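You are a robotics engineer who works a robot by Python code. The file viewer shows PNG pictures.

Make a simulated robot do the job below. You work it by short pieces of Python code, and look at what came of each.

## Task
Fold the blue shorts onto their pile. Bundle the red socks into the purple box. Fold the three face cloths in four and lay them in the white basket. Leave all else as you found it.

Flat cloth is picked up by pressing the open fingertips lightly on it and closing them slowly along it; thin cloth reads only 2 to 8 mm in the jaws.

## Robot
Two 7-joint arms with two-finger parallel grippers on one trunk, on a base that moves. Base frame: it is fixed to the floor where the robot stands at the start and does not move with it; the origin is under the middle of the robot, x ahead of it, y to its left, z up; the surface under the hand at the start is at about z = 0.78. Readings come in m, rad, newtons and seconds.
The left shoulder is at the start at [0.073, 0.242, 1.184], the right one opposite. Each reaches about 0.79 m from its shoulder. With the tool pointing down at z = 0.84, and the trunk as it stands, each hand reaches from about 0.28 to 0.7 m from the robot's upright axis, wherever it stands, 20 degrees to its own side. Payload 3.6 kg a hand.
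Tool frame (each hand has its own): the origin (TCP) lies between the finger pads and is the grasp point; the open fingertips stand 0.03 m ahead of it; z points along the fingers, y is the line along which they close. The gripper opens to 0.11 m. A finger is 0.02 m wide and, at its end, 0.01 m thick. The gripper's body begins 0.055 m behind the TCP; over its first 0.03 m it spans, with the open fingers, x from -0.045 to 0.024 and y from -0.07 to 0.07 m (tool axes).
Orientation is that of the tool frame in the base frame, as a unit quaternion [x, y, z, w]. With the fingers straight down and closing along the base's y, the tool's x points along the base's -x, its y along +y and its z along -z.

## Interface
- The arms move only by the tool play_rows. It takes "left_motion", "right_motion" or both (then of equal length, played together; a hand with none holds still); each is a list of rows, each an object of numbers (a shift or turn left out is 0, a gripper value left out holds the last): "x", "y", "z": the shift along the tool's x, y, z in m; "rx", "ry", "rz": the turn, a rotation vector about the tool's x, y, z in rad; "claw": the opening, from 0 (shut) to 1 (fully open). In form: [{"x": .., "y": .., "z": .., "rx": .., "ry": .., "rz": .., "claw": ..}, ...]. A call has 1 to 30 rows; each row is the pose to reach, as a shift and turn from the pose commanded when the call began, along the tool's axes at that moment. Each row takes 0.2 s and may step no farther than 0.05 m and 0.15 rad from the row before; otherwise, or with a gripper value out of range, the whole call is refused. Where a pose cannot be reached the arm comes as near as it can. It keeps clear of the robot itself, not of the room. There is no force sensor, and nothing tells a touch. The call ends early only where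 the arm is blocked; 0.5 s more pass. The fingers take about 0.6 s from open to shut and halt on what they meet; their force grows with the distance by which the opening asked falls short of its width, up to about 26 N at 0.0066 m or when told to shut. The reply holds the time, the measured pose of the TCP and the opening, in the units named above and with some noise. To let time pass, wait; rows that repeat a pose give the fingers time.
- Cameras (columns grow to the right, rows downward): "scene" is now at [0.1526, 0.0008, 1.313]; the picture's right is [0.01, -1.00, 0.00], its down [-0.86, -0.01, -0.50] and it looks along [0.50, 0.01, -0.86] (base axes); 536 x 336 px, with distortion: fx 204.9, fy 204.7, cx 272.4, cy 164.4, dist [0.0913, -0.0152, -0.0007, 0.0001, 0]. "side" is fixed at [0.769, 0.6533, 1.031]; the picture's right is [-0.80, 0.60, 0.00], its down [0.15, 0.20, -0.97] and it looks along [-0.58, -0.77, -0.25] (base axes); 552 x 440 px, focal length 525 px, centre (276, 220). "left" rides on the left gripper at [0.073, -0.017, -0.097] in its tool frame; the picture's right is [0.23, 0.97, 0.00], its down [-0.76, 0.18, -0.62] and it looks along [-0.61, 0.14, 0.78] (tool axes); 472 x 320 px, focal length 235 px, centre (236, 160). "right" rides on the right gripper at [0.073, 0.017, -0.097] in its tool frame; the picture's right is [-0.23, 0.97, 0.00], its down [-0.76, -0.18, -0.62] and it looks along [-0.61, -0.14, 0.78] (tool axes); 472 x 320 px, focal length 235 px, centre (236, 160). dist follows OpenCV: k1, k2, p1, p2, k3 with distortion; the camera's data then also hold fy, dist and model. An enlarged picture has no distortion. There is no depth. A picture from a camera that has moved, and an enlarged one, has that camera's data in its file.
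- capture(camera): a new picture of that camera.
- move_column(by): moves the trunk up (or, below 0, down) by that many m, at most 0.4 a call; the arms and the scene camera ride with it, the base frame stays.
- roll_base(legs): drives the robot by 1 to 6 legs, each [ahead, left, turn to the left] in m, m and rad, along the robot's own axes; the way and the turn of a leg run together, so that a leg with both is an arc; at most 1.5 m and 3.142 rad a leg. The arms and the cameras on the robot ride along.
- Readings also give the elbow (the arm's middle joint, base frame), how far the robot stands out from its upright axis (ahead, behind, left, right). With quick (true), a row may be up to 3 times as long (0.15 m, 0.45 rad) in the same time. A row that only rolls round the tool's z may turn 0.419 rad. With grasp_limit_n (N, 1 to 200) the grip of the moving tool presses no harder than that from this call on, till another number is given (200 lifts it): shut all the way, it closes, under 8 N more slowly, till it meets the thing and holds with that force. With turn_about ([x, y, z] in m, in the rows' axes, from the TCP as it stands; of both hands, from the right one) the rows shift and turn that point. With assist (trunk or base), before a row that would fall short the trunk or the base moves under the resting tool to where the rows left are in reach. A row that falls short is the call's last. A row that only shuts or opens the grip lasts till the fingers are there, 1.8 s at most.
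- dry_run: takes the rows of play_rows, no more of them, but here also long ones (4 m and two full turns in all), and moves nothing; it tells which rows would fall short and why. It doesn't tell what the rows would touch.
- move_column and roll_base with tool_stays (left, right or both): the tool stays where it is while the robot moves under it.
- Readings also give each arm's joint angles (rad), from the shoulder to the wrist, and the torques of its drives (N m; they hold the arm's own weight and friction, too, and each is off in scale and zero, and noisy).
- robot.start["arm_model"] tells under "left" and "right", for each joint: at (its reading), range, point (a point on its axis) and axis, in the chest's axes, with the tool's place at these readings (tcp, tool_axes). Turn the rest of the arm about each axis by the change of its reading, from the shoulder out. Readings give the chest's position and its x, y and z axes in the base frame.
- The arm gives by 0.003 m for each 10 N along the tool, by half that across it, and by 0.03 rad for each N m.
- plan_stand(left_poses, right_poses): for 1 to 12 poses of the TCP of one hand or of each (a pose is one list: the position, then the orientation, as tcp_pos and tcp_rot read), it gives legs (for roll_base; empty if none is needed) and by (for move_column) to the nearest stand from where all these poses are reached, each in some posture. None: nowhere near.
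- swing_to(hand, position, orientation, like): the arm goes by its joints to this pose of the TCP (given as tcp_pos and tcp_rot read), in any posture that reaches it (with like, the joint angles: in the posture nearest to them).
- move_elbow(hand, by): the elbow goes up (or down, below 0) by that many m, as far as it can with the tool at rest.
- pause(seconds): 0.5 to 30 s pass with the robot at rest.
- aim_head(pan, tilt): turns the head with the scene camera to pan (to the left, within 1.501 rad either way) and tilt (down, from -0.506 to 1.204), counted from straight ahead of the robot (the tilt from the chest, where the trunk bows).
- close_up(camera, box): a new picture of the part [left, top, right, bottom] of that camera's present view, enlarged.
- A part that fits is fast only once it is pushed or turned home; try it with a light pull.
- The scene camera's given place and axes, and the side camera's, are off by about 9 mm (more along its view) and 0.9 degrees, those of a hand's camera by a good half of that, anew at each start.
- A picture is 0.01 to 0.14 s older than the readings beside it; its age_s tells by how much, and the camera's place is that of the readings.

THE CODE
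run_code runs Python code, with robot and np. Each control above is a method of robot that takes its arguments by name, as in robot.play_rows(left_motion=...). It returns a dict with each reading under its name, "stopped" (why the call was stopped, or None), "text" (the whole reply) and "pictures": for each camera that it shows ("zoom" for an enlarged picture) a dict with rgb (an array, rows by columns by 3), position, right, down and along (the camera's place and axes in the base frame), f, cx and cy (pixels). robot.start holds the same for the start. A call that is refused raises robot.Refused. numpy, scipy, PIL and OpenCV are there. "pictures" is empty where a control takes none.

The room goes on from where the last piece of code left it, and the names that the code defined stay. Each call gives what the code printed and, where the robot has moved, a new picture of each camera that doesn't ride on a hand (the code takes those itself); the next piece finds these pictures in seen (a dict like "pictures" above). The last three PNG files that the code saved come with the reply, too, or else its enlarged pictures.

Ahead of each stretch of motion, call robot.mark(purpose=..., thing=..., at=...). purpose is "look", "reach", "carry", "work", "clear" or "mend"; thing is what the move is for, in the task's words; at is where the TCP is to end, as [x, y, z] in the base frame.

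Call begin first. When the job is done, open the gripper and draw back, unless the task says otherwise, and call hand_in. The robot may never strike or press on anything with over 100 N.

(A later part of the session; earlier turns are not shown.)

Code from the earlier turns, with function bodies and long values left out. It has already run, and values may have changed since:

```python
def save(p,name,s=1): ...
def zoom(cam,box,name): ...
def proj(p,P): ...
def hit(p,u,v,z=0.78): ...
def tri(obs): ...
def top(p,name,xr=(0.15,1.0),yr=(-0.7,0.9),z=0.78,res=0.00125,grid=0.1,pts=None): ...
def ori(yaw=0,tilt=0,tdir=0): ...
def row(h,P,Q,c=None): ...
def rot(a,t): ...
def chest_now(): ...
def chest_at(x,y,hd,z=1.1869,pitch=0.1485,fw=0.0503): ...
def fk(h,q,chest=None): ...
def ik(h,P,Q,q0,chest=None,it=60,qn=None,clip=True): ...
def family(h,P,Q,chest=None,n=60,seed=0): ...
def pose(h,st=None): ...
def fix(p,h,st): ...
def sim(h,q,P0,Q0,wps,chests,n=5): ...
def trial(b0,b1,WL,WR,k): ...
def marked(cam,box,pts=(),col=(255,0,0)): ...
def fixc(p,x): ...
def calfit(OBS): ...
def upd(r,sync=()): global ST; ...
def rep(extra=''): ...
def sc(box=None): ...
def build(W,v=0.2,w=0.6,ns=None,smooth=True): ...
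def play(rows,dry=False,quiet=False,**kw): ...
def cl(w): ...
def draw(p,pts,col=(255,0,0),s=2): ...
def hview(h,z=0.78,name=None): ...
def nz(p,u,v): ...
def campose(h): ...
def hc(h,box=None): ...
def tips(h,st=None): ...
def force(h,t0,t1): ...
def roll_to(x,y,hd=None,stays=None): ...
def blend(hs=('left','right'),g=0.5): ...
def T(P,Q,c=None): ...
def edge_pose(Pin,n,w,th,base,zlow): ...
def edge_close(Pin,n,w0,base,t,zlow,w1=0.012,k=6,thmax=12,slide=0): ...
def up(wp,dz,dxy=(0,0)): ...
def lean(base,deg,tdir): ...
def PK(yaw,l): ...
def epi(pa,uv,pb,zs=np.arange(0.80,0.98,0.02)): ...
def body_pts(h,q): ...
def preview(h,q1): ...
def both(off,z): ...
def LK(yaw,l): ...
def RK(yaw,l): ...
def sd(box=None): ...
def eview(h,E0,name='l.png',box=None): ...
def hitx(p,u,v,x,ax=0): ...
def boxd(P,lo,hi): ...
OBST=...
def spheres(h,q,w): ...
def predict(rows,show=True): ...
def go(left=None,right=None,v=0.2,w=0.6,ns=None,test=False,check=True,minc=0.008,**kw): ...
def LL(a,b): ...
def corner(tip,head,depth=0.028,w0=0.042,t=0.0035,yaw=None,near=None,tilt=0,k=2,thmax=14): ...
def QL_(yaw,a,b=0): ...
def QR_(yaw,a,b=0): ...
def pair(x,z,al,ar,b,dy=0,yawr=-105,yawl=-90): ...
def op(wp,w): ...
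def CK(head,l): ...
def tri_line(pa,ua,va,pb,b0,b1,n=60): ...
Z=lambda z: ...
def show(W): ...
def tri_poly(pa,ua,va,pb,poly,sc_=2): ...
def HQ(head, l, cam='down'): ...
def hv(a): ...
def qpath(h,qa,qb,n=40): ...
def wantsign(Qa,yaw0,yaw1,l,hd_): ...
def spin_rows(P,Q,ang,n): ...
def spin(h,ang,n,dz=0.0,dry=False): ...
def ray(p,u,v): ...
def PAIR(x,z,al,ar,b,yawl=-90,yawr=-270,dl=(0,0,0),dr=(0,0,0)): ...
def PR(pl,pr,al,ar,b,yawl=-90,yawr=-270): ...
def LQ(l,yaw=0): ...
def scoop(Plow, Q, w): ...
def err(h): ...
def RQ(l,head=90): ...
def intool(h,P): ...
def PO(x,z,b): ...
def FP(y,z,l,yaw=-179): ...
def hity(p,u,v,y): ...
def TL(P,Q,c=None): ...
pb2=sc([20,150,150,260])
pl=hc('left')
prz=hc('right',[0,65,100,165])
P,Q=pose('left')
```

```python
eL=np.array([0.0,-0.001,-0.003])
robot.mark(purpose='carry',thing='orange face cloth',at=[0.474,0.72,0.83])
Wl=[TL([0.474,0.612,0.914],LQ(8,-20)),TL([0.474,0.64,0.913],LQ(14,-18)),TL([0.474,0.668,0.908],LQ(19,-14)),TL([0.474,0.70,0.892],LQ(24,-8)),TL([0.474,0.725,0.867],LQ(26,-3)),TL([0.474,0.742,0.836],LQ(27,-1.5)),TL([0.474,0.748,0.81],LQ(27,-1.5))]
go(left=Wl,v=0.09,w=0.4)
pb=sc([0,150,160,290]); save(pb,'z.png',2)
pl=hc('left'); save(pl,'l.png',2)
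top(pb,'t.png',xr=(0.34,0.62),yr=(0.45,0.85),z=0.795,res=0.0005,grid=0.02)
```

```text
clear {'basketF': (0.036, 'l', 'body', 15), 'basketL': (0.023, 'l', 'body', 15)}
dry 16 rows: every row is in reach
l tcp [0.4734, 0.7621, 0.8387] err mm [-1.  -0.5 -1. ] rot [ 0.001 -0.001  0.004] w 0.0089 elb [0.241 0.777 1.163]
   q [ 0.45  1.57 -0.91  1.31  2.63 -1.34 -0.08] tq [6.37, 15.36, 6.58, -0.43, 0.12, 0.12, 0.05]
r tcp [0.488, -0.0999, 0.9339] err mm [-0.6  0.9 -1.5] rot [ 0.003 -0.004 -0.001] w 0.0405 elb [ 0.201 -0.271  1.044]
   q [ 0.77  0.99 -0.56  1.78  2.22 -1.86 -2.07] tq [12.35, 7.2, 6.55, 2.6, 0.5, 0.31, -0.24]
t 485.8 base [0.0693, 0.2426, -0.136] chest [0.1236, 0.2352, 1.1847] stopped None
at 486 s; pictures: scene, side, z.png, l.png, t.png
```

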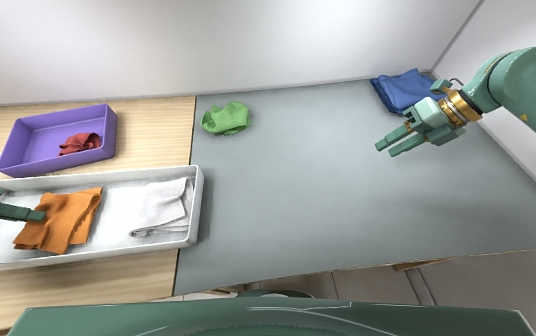

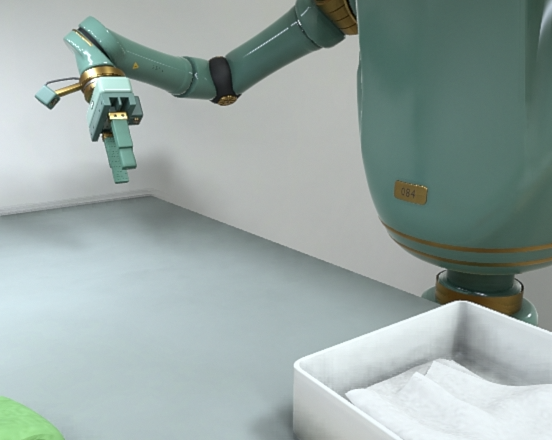

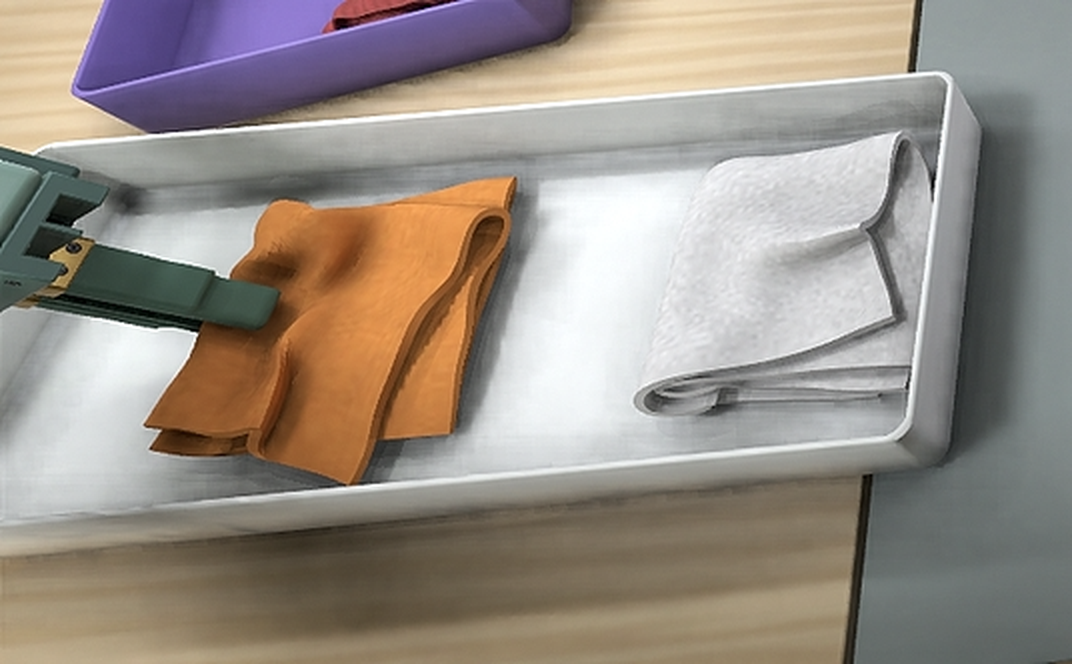

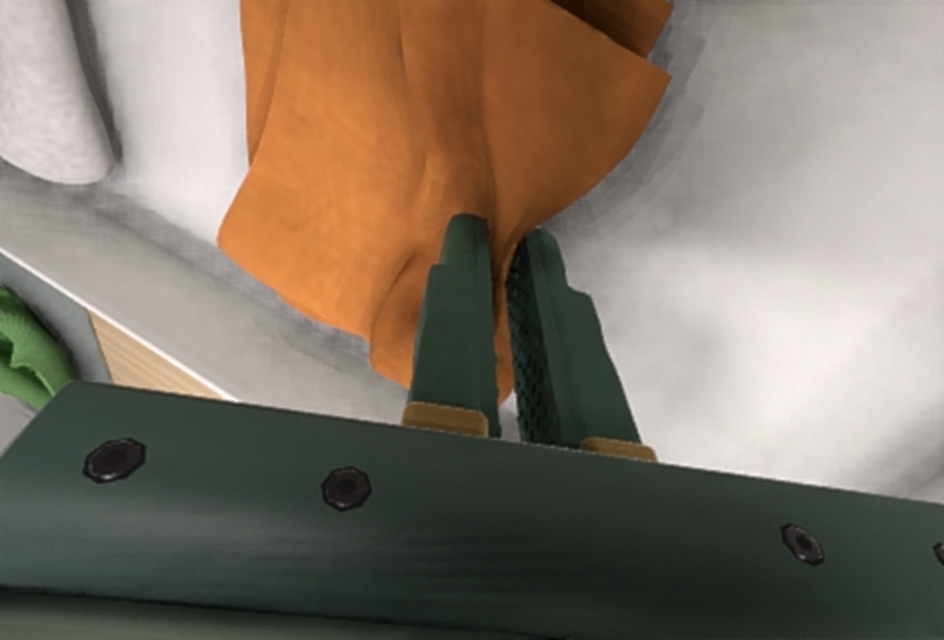

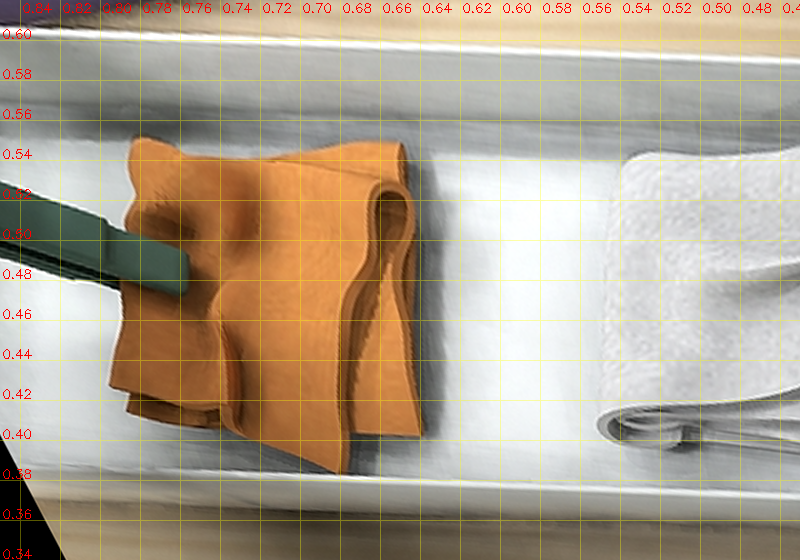

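```python
eL=np.array([-0.0005,-0.0005,-0.002])
robot.mark(purpose='carry',thing='orange face cloth',at=[0.476,0.815,0.835])
go(left=[TL([0.475,0.768,0.809],LQ(24,-1.5)),TL([0.476,0.79,0.806],LQ(18,-1.5)),TL([0.476,0.808,0.803],LQ(11,-1.5))],v=0.07,w=0.4)
pb=sc([0,150,160,290]); save(pb,'z.png',2)
pl=hc('left'); save(pl,'l.png',2)
top(pl,'t.png',xr=(0.36,0.62),yr=(0.62,0.92),z=0.79,res=0.0004,grid=0.02)
```

```text
clear {'basketF': (0.037, 'l', 'body', 1), 'basketL': (0.019, 'l', 'body', 1)}
dry 6 rows: every row is in reach
l tcp [0.4775, 0.8134, 0.8319] err mm [ 0.9 -0.8 -2.5] rot [ 0.006 -0.006  0.011] w 0.0088 elb [0.238 0.781 1.173]
   q [ 0.45  1.59 -0.9   1.33  2.3  -1.22  0.04] tq [5.62, 15.58, 5.81, -0.85, -0.5, -0.03, -0.16]
r tcp [0.4879, -0.1002, 0.9338] err mm [-0.7  0.6 -1.6] rot [ 0.003 -0.004 -0.001] w 0.0405 elb [ 0.201 -0.271  1.044]
   q [ 0.77  0.99 -0.56  1.78  2.22 -1.86 -2.07] tq [11.84, 6.49, 6.27, 3.14, 0.55, 0.33, -0.19]
t 487.5 base [0.0693, 0.2426, -0.136] chest [0.1235, 0.2348, 1.1847] stopped None
at 487 s; pictures: scene, side, z.png, l.png, t.png
```

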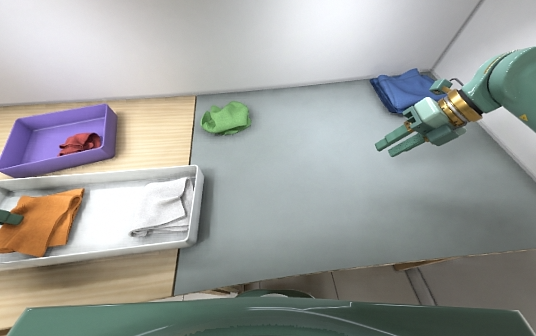

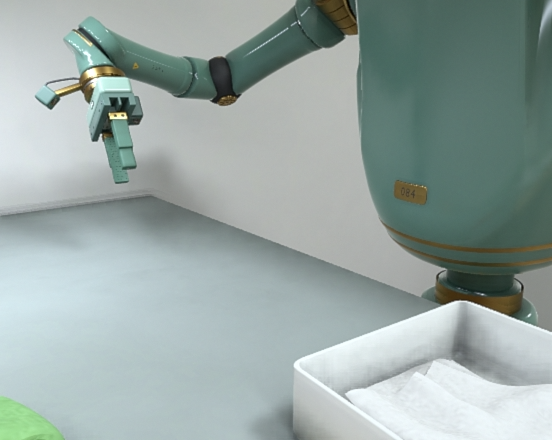

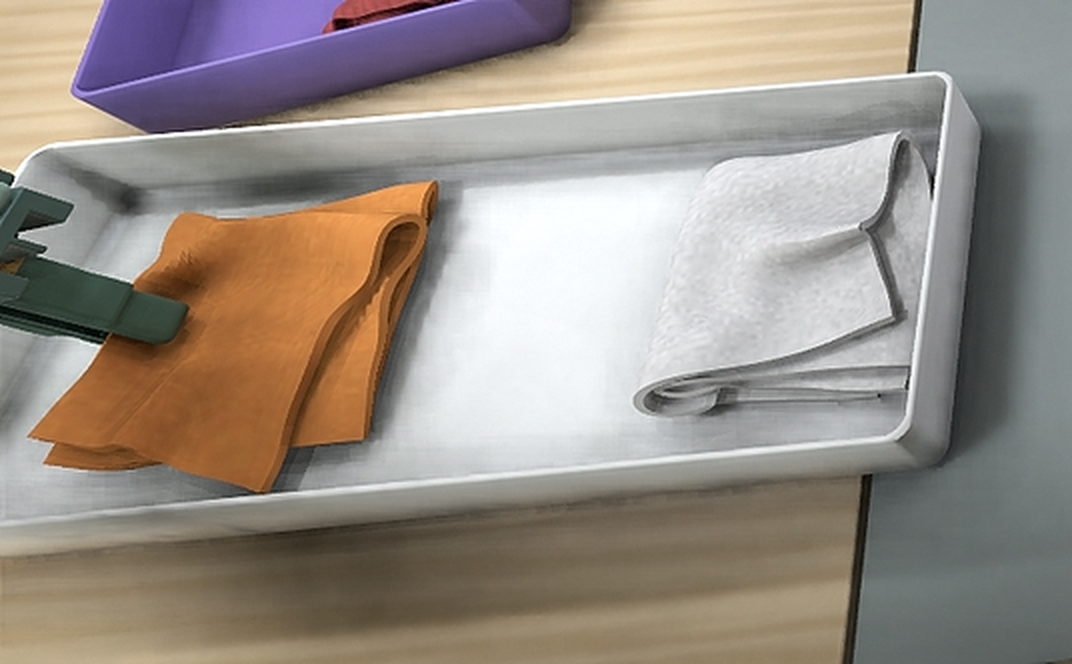

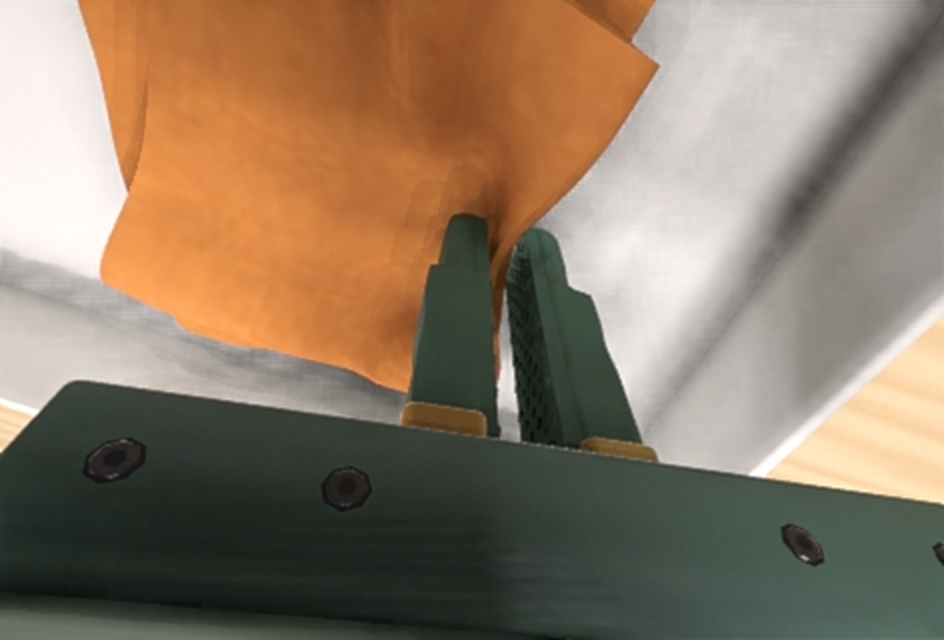

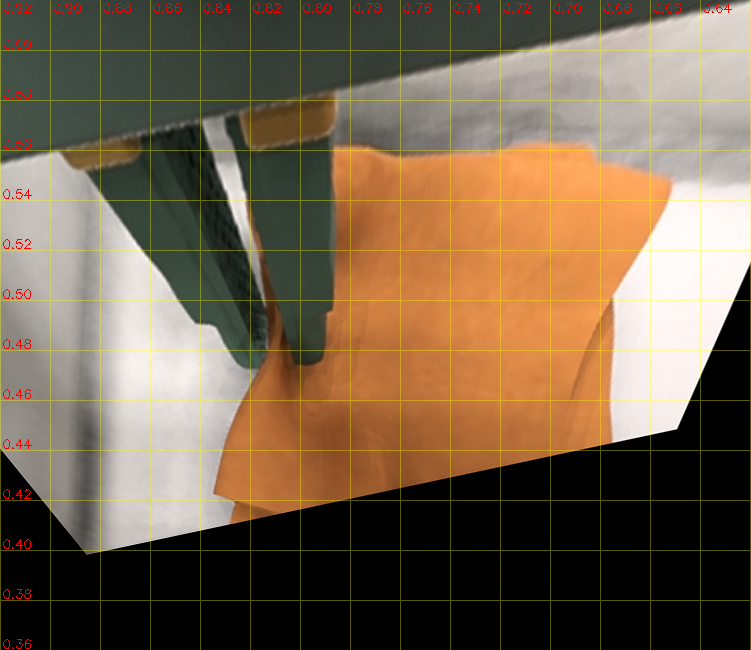

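```python
print([np.round(hit(pl,u/2,v/2,0.84),4) for u,v in [(938,316),(752,472)]],[np.round(hit(pl,u/2,v/2,0.783),4) for u,v in [(920,40),(790,222),(650,425)]])
for nm,(u,v) in dict(Anear=(262,491),Bnear=(364,440),Bfar=(437,183),Afar=(420,225),foldnear=(28,435),foldfar=(185,213)).items():
    print(nm,[np.round(hit(pb,u/2,v/2,z),3).tolist() for z in (0.787,0.795,0.81)])
```

```text
[array([0.445, 0.892, 0.84 ]), array([0.499, 0.887, 0.84 ])] [array([0.406, 0.89 , 0.783]), array([0.453, 0.889, 0.783]), array([0.547, 0.888, 0.783])]
Anear [[0.388, 0.729, 0.787], [0.386, 0.722, 0.795], [0.381, 0.707, 0.81]]
Bnear [[0.407, 0.688, 0.787], [0.404, 0.681, 0.795], [0.399, 0.668, 0.81]]
Bfar [[0.555, 0.7, 0.787], [0.55, 0.693, 0.795], [0.541, 0.679, 0.81]]
Afar [[0.528, 0.7, 0.787], [0.524, 0.693, 0.795], [0.515, 0.68, 0.81]]
foldnear [[0.433, 0.86, 0.787], [0.43, 0.851, 0.795], [0.424, 0.833, 0.81]]
foldfar [[0.555, 0.838, 0.787], [0.55, 0.829, 0.795], [0.54, 0.812, 0.81]]
at 487 s; pictures: none, as the robot has not moved
```

```python
eL=np.array([0.0005,-0.0007,-0.0023])
robot.mark(purpose='clear',thing='orange face cloth',at=[0.46,0.80,0.91])
Wl=[TL([0.476,0.823,0.801],LQ(10,-1.5),0.0),TL([0.476,0.832,0.802],LQ(10,-1.5),cl(0.036)),TL([0.476,0.835,0.812],LQ(8,-1.5),cl(0.038)),TL([0.476,0.835,0.85],LQ(5,-1.5),cl(0.038)),TL([0.46,0.80,0.88],LQ(0.1,-1.5),cl(0.04))]
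go(left=Wl,v=[0.06,0.06,0.06,0.12,0.15],ns=[2,3,1,2,2],w=0.4,minc=-0.005)
pb=sc([0,150,160,290]); save(pb,'z.png',2)
pl=hc('left'); save(pl,'l.png',2)
top(pl,'t.png',xr=(0.36,0.62),yr=(0.62,0.92),z=0.793,res=0.0004,grid=0.02)
```

```text
clear {'basketF': (0.048, 'l', 'body', 0), 'basketL': (-0.008, 'l', 'finger', 5)}
Traceback (most recent call last):
  File "code216", line 4, in <module>
    go(left=Wl,v=[0.06,0.06,0.06,0.12,0.15],ns=[2,3,1,2,2],w=0.4,minc=-0.005)
    ~~^^^^^^^^^^^^^^^^^^^^^^^^^^^^^^^^^^^^^^^^^^^^^^^^^^^^^^^^^^^^^^^^^^^^^^^
  File "code78", line 46, in go
    if min(x[0] for x in wc.values())<minc:raise RuntimeError('too close')
                                           ^^^^^^^^^^^^^^^^^^^^^^^^^^^^^^^
RuntimeError: too close
at 487 s; pictures: none, as the robot has not moved
```

```python
OBST['basketL']=(np.array([0.37,0.884,0.78]),np.array([0.58,0.90,0.84]))
OBST['basketN'][1][1]=0.895; OBST['basketF'][1][1]=0.895
go(left=Wl,v=[0.06,0.06,0.06,0.12,0.15],ns=[2,3,1,2,2],w=0.4,minc=0.004)
pb=sc([0,150,160,290]); save(pb,'z.png',2)
pl=hc('left'); save(pl,'l.png',2)
top(pl,'t.png',xr=(0.36,0.62),yr=(0.62,0.92),z=0.793,res=0.0004,grid=0.02)
```

```text
clear {'basketF': (0.046, 'l', 'body', 0), 'basketL': (0.008, 'l', 'finger', 4)}
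dry 10 rows: every row is in reach
l tcp [0.4598, 0.7983, 0.9089] err mm [ 0.3 -2.5 -3.4] rot [-0.    -0.004  0.004] w 0.0397 elb [0.213 0.78  1.248]
   q [ 0.51  1.85 -0.92  1.7   2.12 -1.18  0.32] tq [5.82, 14.39, 7.36, -1.11, -0.19, -0.18, -0.1]
r tcp [0.4882, -0.0997, 0.9339] err mm [-0.4  1.1 -1.5] rot [ 0.003 -0.004 -0.001] w 0.0405 elb [ 0.201 -0.271  1.044]
   q [ 0.76  0.99 -0.56  1.77  2.22 -1.86 -2.07] tq [12.0, 7.18, 6.59, 3.0, 0.5, 0.25, -0.16]
t 490.4 base [0.0693, 0.2426, -0.136] chest [0.1246, 0.2353, 1.1849] stopped None
at 490 s; pictures: scene, side, z.png, l.png, t.png
```

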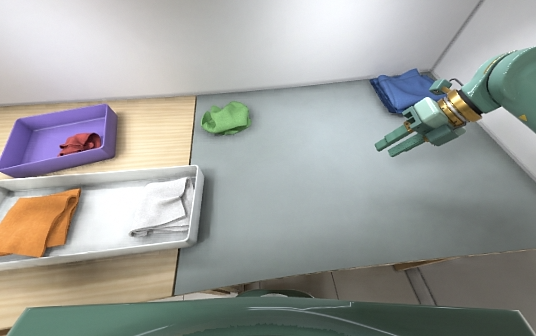

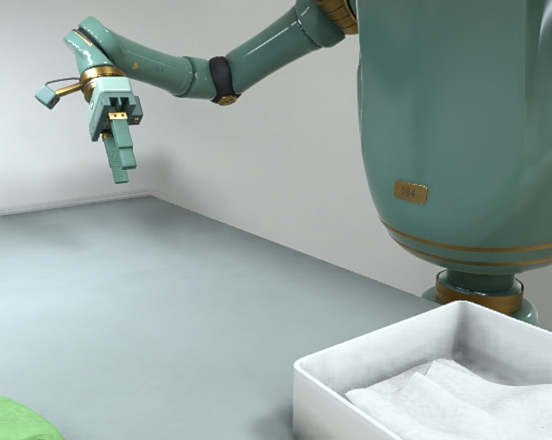

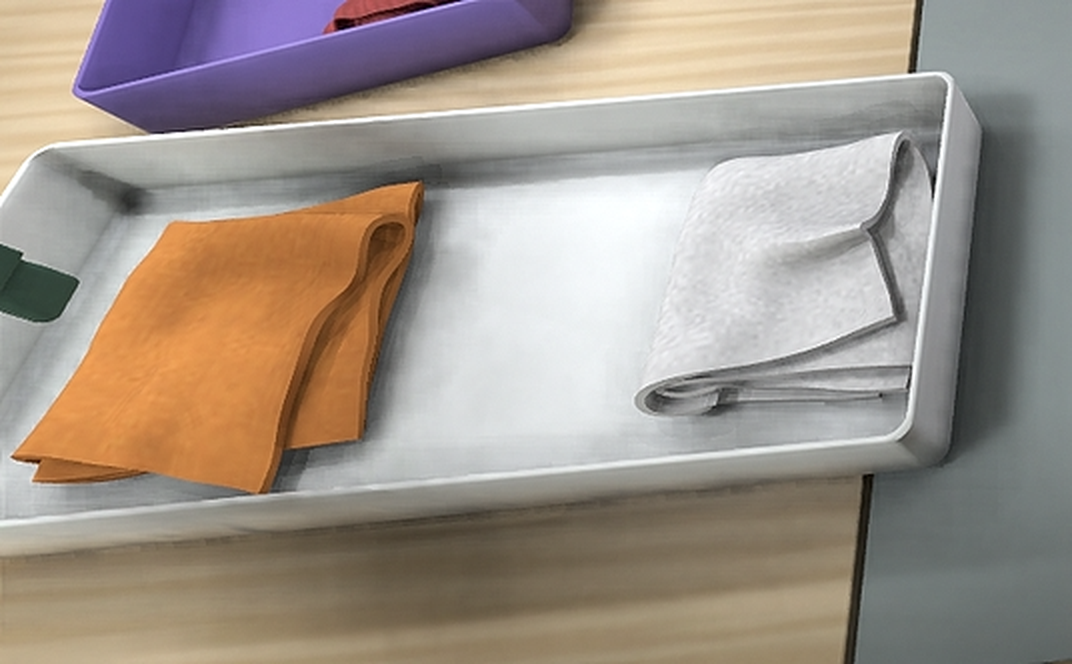

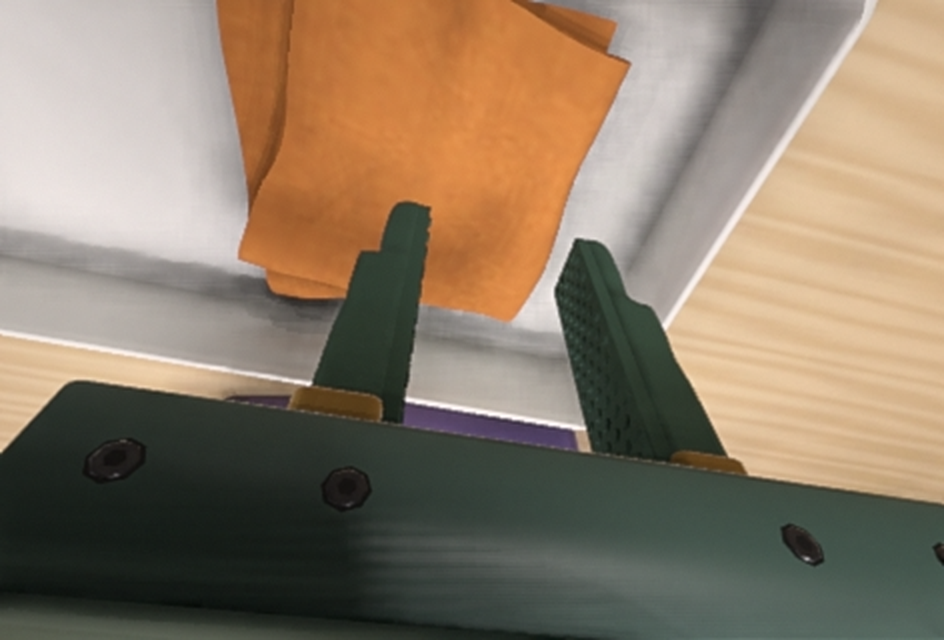

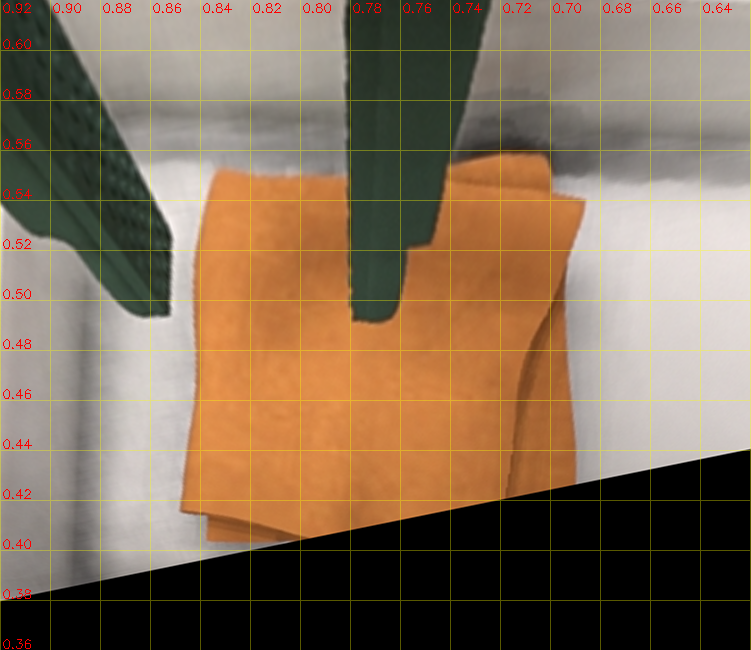

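```python
robot.mark(purpose='mend',thing='orange face cloth',at=[0.40,0.725,0.90])
go(left=[TL([0.405,0.728,0.872],lean(lean(ori(-4),8,90),0.01,0),cl(0.04))],v=0.14)
pl=hc('left'); save(pl,'l.png',2)
top(pl,'t.png',xr=(0.34,0.50),yr=(0.64,0.86),z=0.793,res=0.00025,grid=0.01)
```

```text
clear {}
dry 4 rows: every row is in reach
l tcp [0.4042, 0.7224, 0.903] err mm [-0.3 -2.1 -1. ] rot [ 0.006 -0.003  0.001] w 0.0397 elb [0.201 0.767 1.289]
   q [ 0.42  1.99 -0.95  2.17  1.68 -1.04  0.8 ] tq [5.15, 12.24, 6.23, -0.53, -0.15, -0.15, -0.21]
r tcp [0.4882, -0.0998, 0.9339] err mm [-0.4  1.  -1.5] rot [ 0.003 -0.004 -0.001] w 0.0405 elb [ 0.201 -0.272  1.046]
   q [ 0.76  0.99 -0.56  1.77  2.22 -1.86 -2.07] tq [11.99, 7.33, 5.83, 2.92, 0.49, 0.33, -0.19]
t 491.6 base [0.0693, 0.2426, -0.136] chest [0.1246, 0.2352, 1.1849] stopped None
at 492 s; pictures: scene, side, l.png, t.png
```

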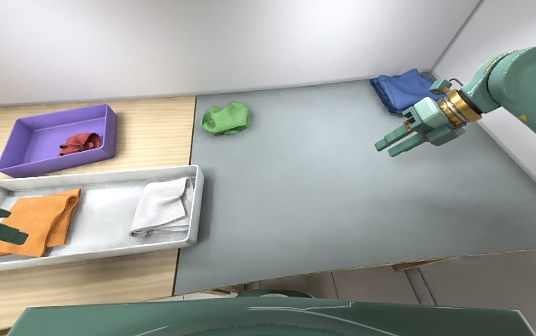

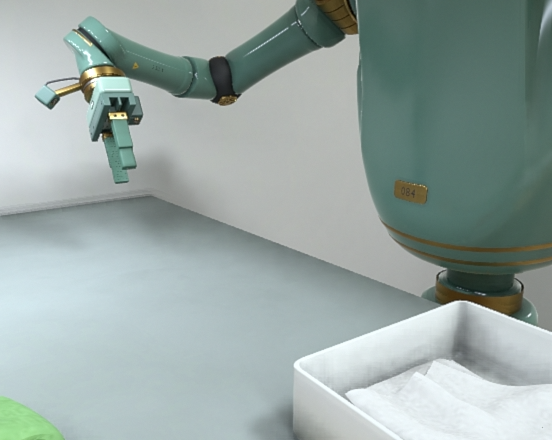

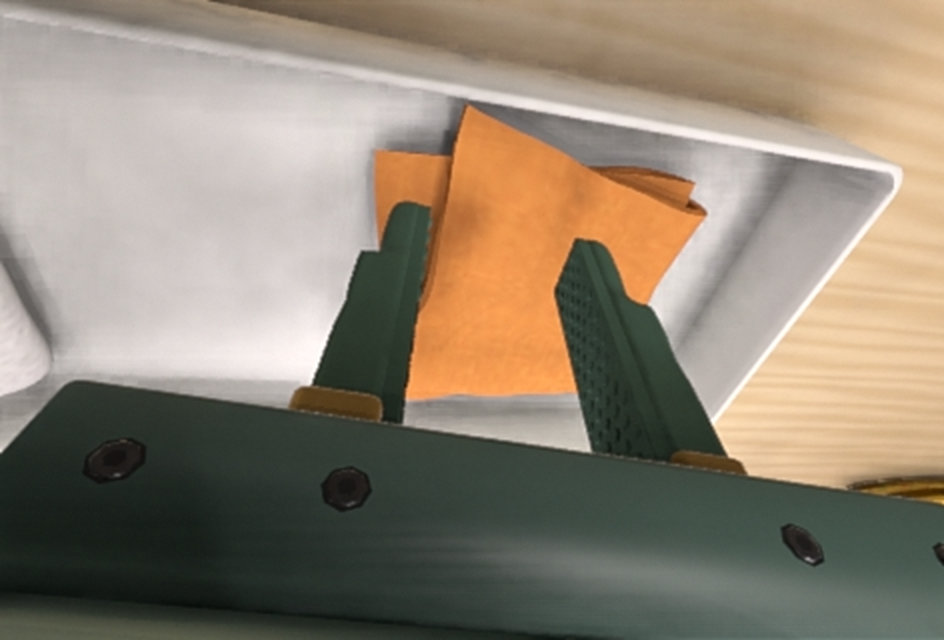

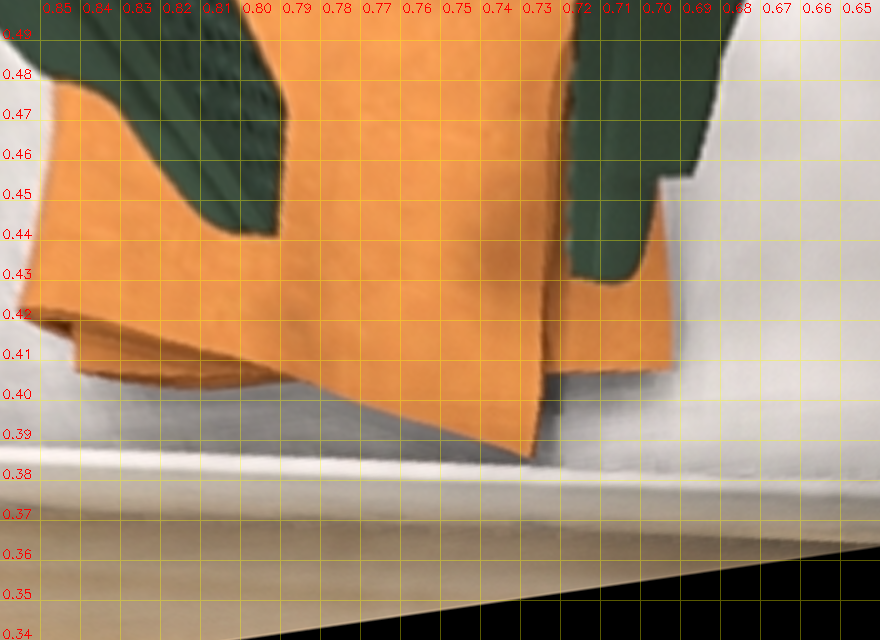

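```python
plz=hc('left',[170,35,290,116]); save(plz,'l.png',2)
pb2=sc([20,215,90,270]); save(pb2,'z.png',2)
print('rim',[np.round(hit(pl,u/2,v/2,0.84),4) for u,v in [(470,98),(700,143),(250,55)]])
```

```text
rim [array([0.372, 0.721, 0.84 ]), array([0.377, 0.802, 0.84 ]), array([0.369, 0.659, 0.84 ])]
at 492 s; pictures: l.png, z.png
```

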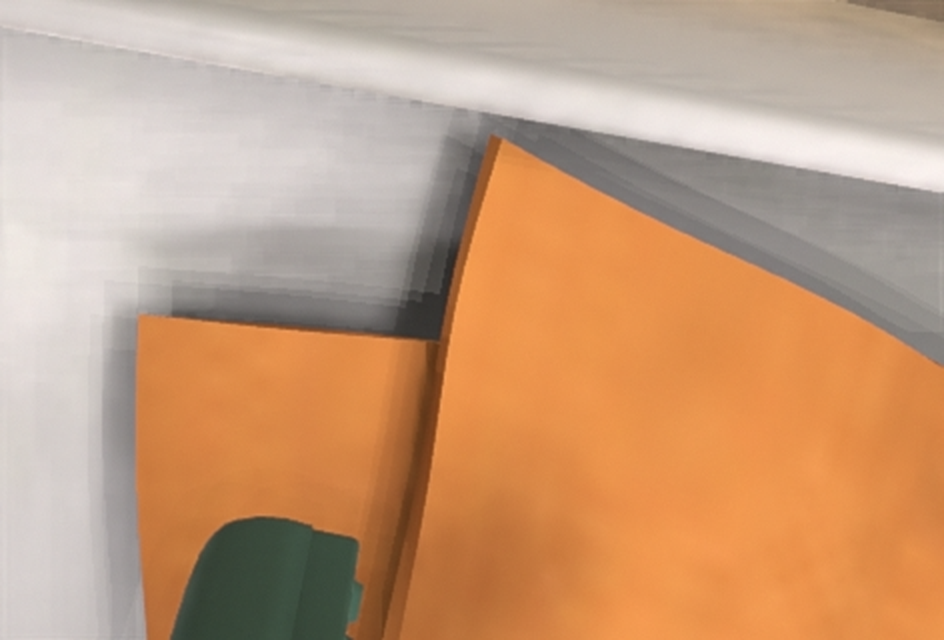

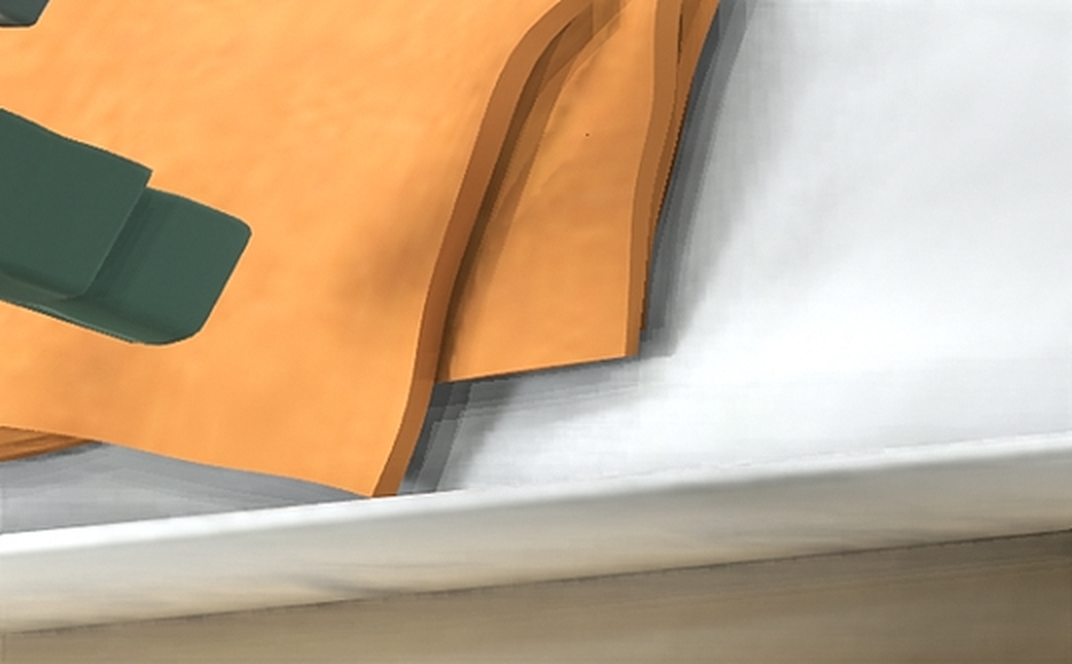

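```python
plz=hc('left',[260,60,370,134]); save(plz,'l.png',2)
pb3=sc([35,185,105,235]); save(pb3,'z.png',2)
prz=hc('right',[0,85,70,135]); save(prz,'r.png',2)
```

```text
at 492 s; pictures: l.png, z.png, r.png
```

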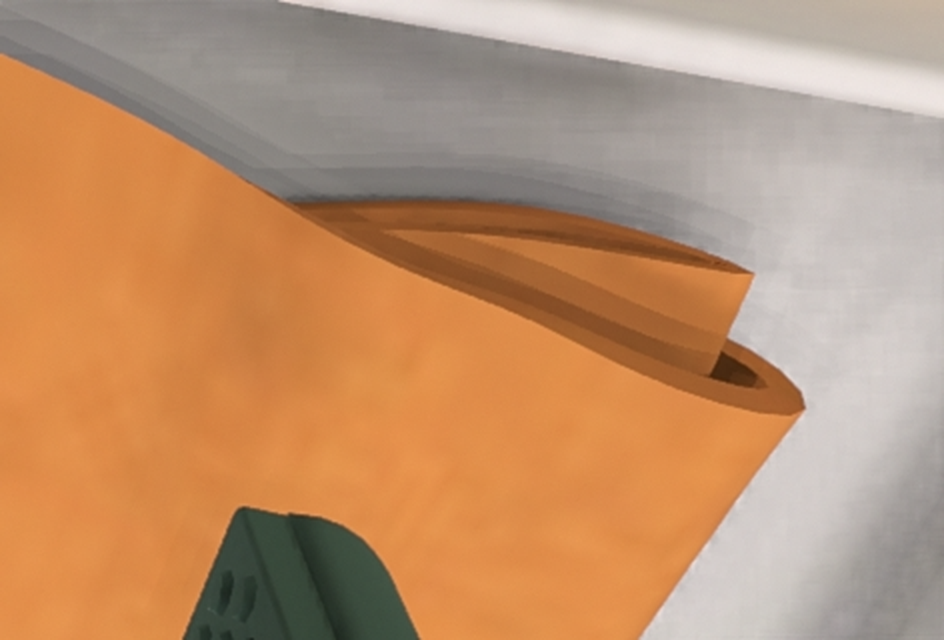

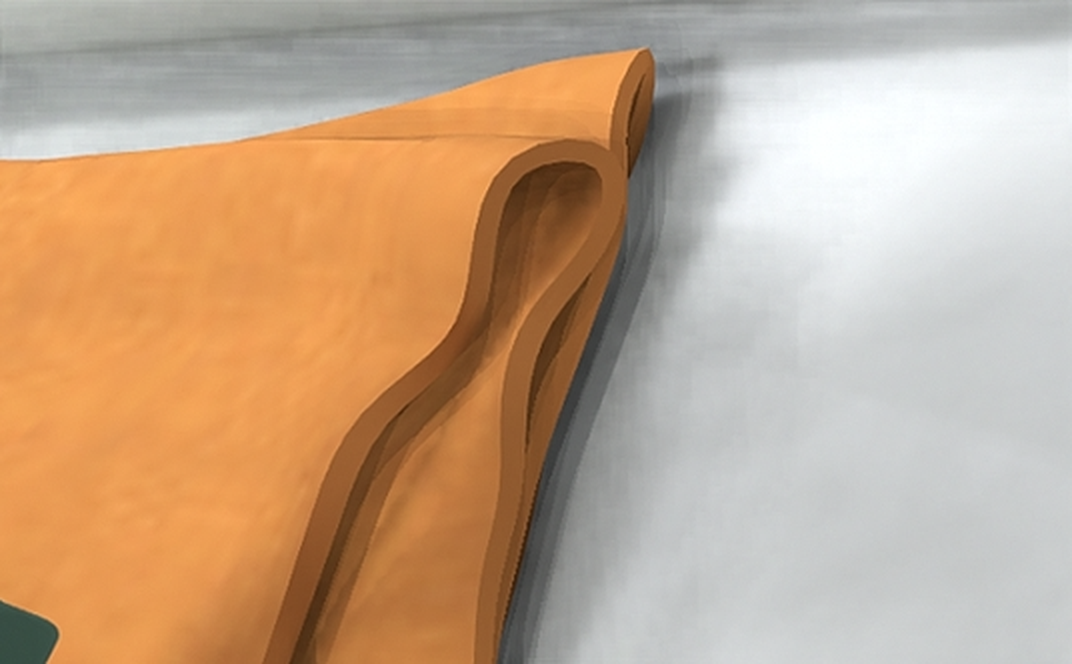

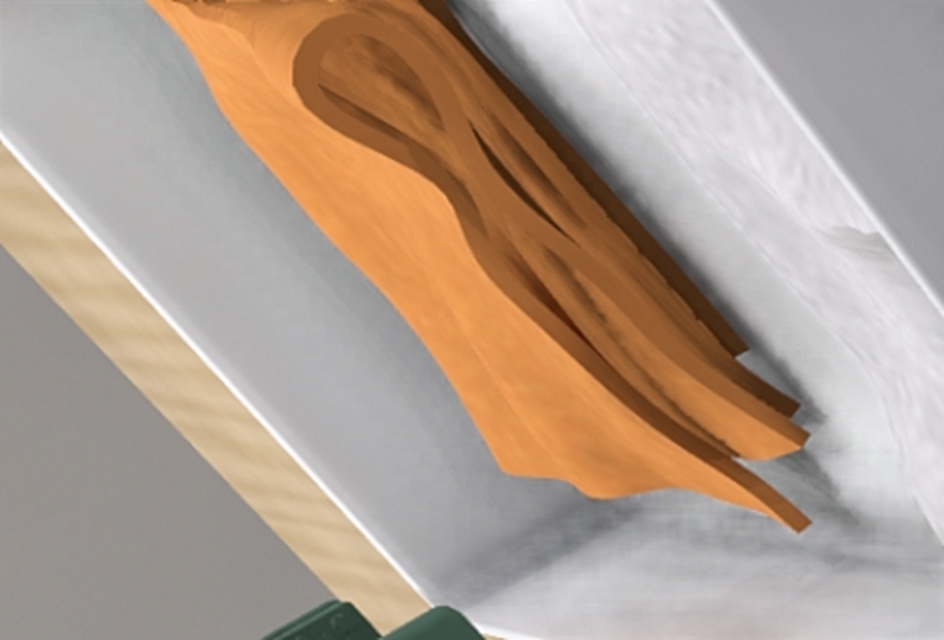

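```python
n=hv(-94)[:2]
Wg=edge_close(np.array([0.395,0.750]),n,0.036,ori(-4),0.005,0.7858,w1=0.010,k=3,thmax=16)
show(Wg)
eL=np.array([0.0,-0.0015,-0.002])
Wg=[(P-eL,Q,c) for P,Q,c in Wg]
OBST['basketN']=(np.array([0.355,0.385,0.78]),np.array([0.374,0.895,0.84]))
go(left=[up(Wg[0],0.045),up(Wg[0],0.003)],v=[0.12,0.08],minc=-0.01)
pl=hc('left'); save(pl,'l.png',2)
pb2=sc([10,205,100,275]); save(pb2,'z.png',2)
prz=hc('right',[0,85,80,145]); save(prz,'r.png',2)
```

```text
tip [0.394 0.732 0.789] z [ 0.01  0.12 -0.99] x [-1.    0.07 -0.  ] w 0.036 f+ [0.395 0.75  0.791] f- [0.393 0.714 0.786]
tip [0.394 0.737 0.789] z [ 0.01  0.15 -0.99] x [-1.    0.07 -0.  ] w 0.027 f+ [0.395 0.75  0.791] f- [0.393 0.723 0.787]
tip [0.394 0.741 0.789] z [ 0.01  0.2  -0.98] x [-1.    0.07 -0.  ] w 0.019 f+ [0.395 0.75  0.791] f- [0.394 0.732 0.787]
tip [0.395 0.745 0.789] z [ 0.02  0.27 -0.96] x [-1.    0.07 -0.  ] w 0.010 f+ [0.395 0.75  0.79 ] f- [0.394 0.74  0.787]
clear {'basketN': (0.007, 'l', 'finger', 4)}
dry 5 rows: every row is in reach
l tcp [0.3924, 0.7271, 0.819] err mm [-1.1 -3.  -4.4] rot [ 0.007 -0.002 -0.   ] w 0.0362 elb [0.221 0.779 1.23 ]
   q [ 0.36  1.8  -1.08  2.06  1.42 -0.9   0.86] tq [4.81, 13.11, 4.72, 0.33, -0.13, -0.09, -0.02]
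r tcp [0.4881, -0.0999, 0.9339] err mm [-0.5  0.9 -1.5] rot [ 0.003 -0.004 -0.001] w 0.0405 elb [ 0.201 -0.272  1.046]
   q [ 0.76  0.99 -0.56  1.77  2.22 -1.86 -2.07] tq [12.29, 6.5, 6.33, 2.81, 0.5, 0.29, -0.23]
t 492.9 base [0.0693, 0.2426, -0.136] chest [0.1245, 0.2351, 1.185] stopped None
at 493 s; pictures: scene, side, l.png, z.png, r.png
```

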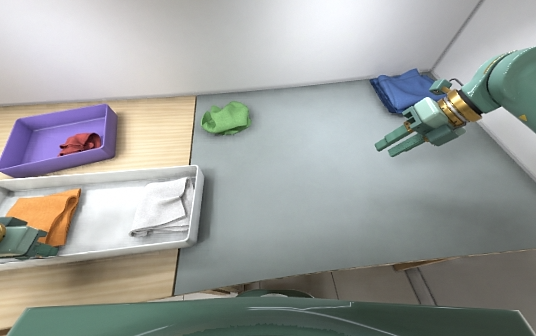

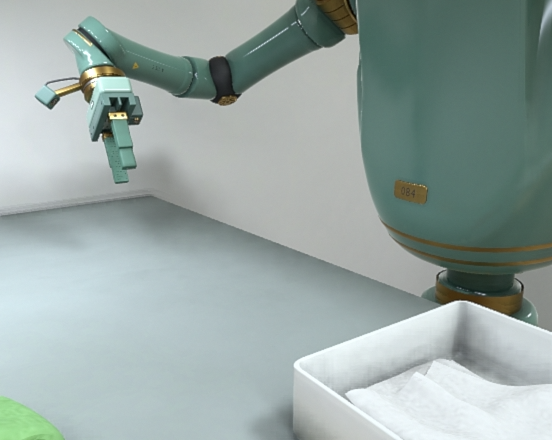

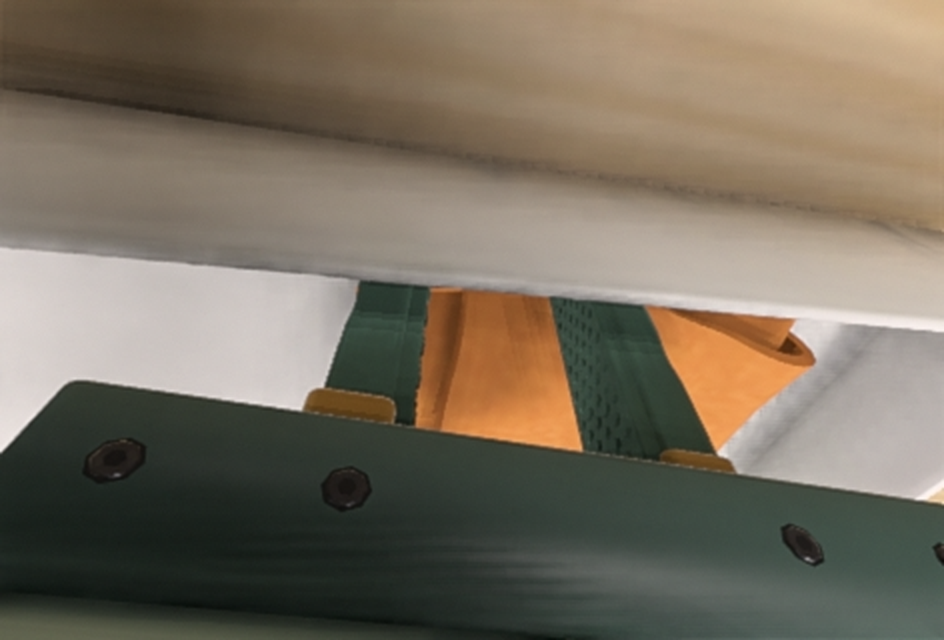

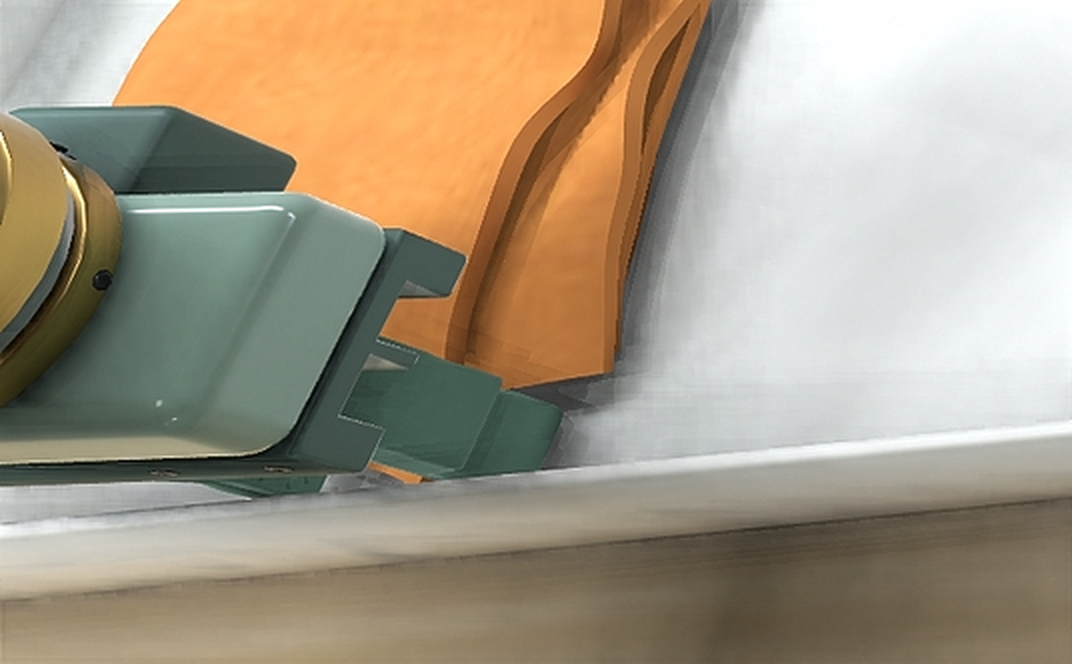

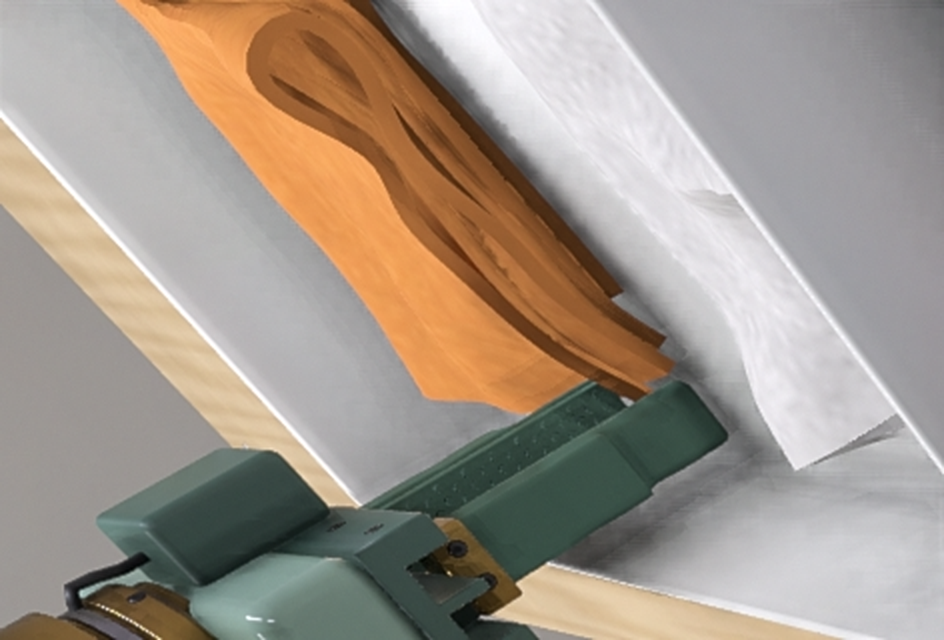

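```python
off=np.array([0.001,0.0015,0.002])
Wc=[(P+off,Q,c) for P,Q,c in Wg[1:]]
P,Q,c=Wc[-1]
Wc+=[(P+[0,0.003,0.0005],Q,0.0),(P+[0,0.003,0.001],Q,0.0),(P+[0.003,0.0,0.018],Q,0.0)]
go(left=Wc,v=0.08,ns=[2,2,2,1,2,2],minc=-0.01)
pl=hc('left'); save(pl,'l.png',2)
pb2=sc([10,205,100,275]); save(pb2,'z.png',2)
prz=hc('right',[0,85,80,145]); save(prz,'r.png',2)
```

```text
clear {'basketN': (0.007, 'l', 'finger', 0)}
dry 11 rows: every row is in reach
l tcp [0.3969, 0.7384, 0.837] err mm [-1.2 -1.6 -2.7] rot [0.002 0.001 0.001] w 0.0030 elb [0.224 0.78  1.232]
   q [ 0.36  1.8  -1.03  2.12  1.32 -1.1   1.06] tq [5.8, 12.72, 5.97, 0.34, -0.27, -0.36, -0.12]
r tcp [0.4881, -0.0999, 0.9339] err mm [-0.5  0.9 -1.5] rot [ 0.003 -0.004 -0.001] w 0.0405 elb [ 0.2   -0.273  1.047]
   q [ 0.76  0.99 -0.56  1.77  2.22 -1.86 -2.07] tq [12.2, 7.28, 5.98, 2.54, 0.51, 0.27, -0.16]
t 495.5 base [0.0693, 0.2426, -0.136] chest [0.1245, 0.2351, 1.1849] stopped None
at 496 s; pictures: scene, side, l.png, z.png, r.png
```

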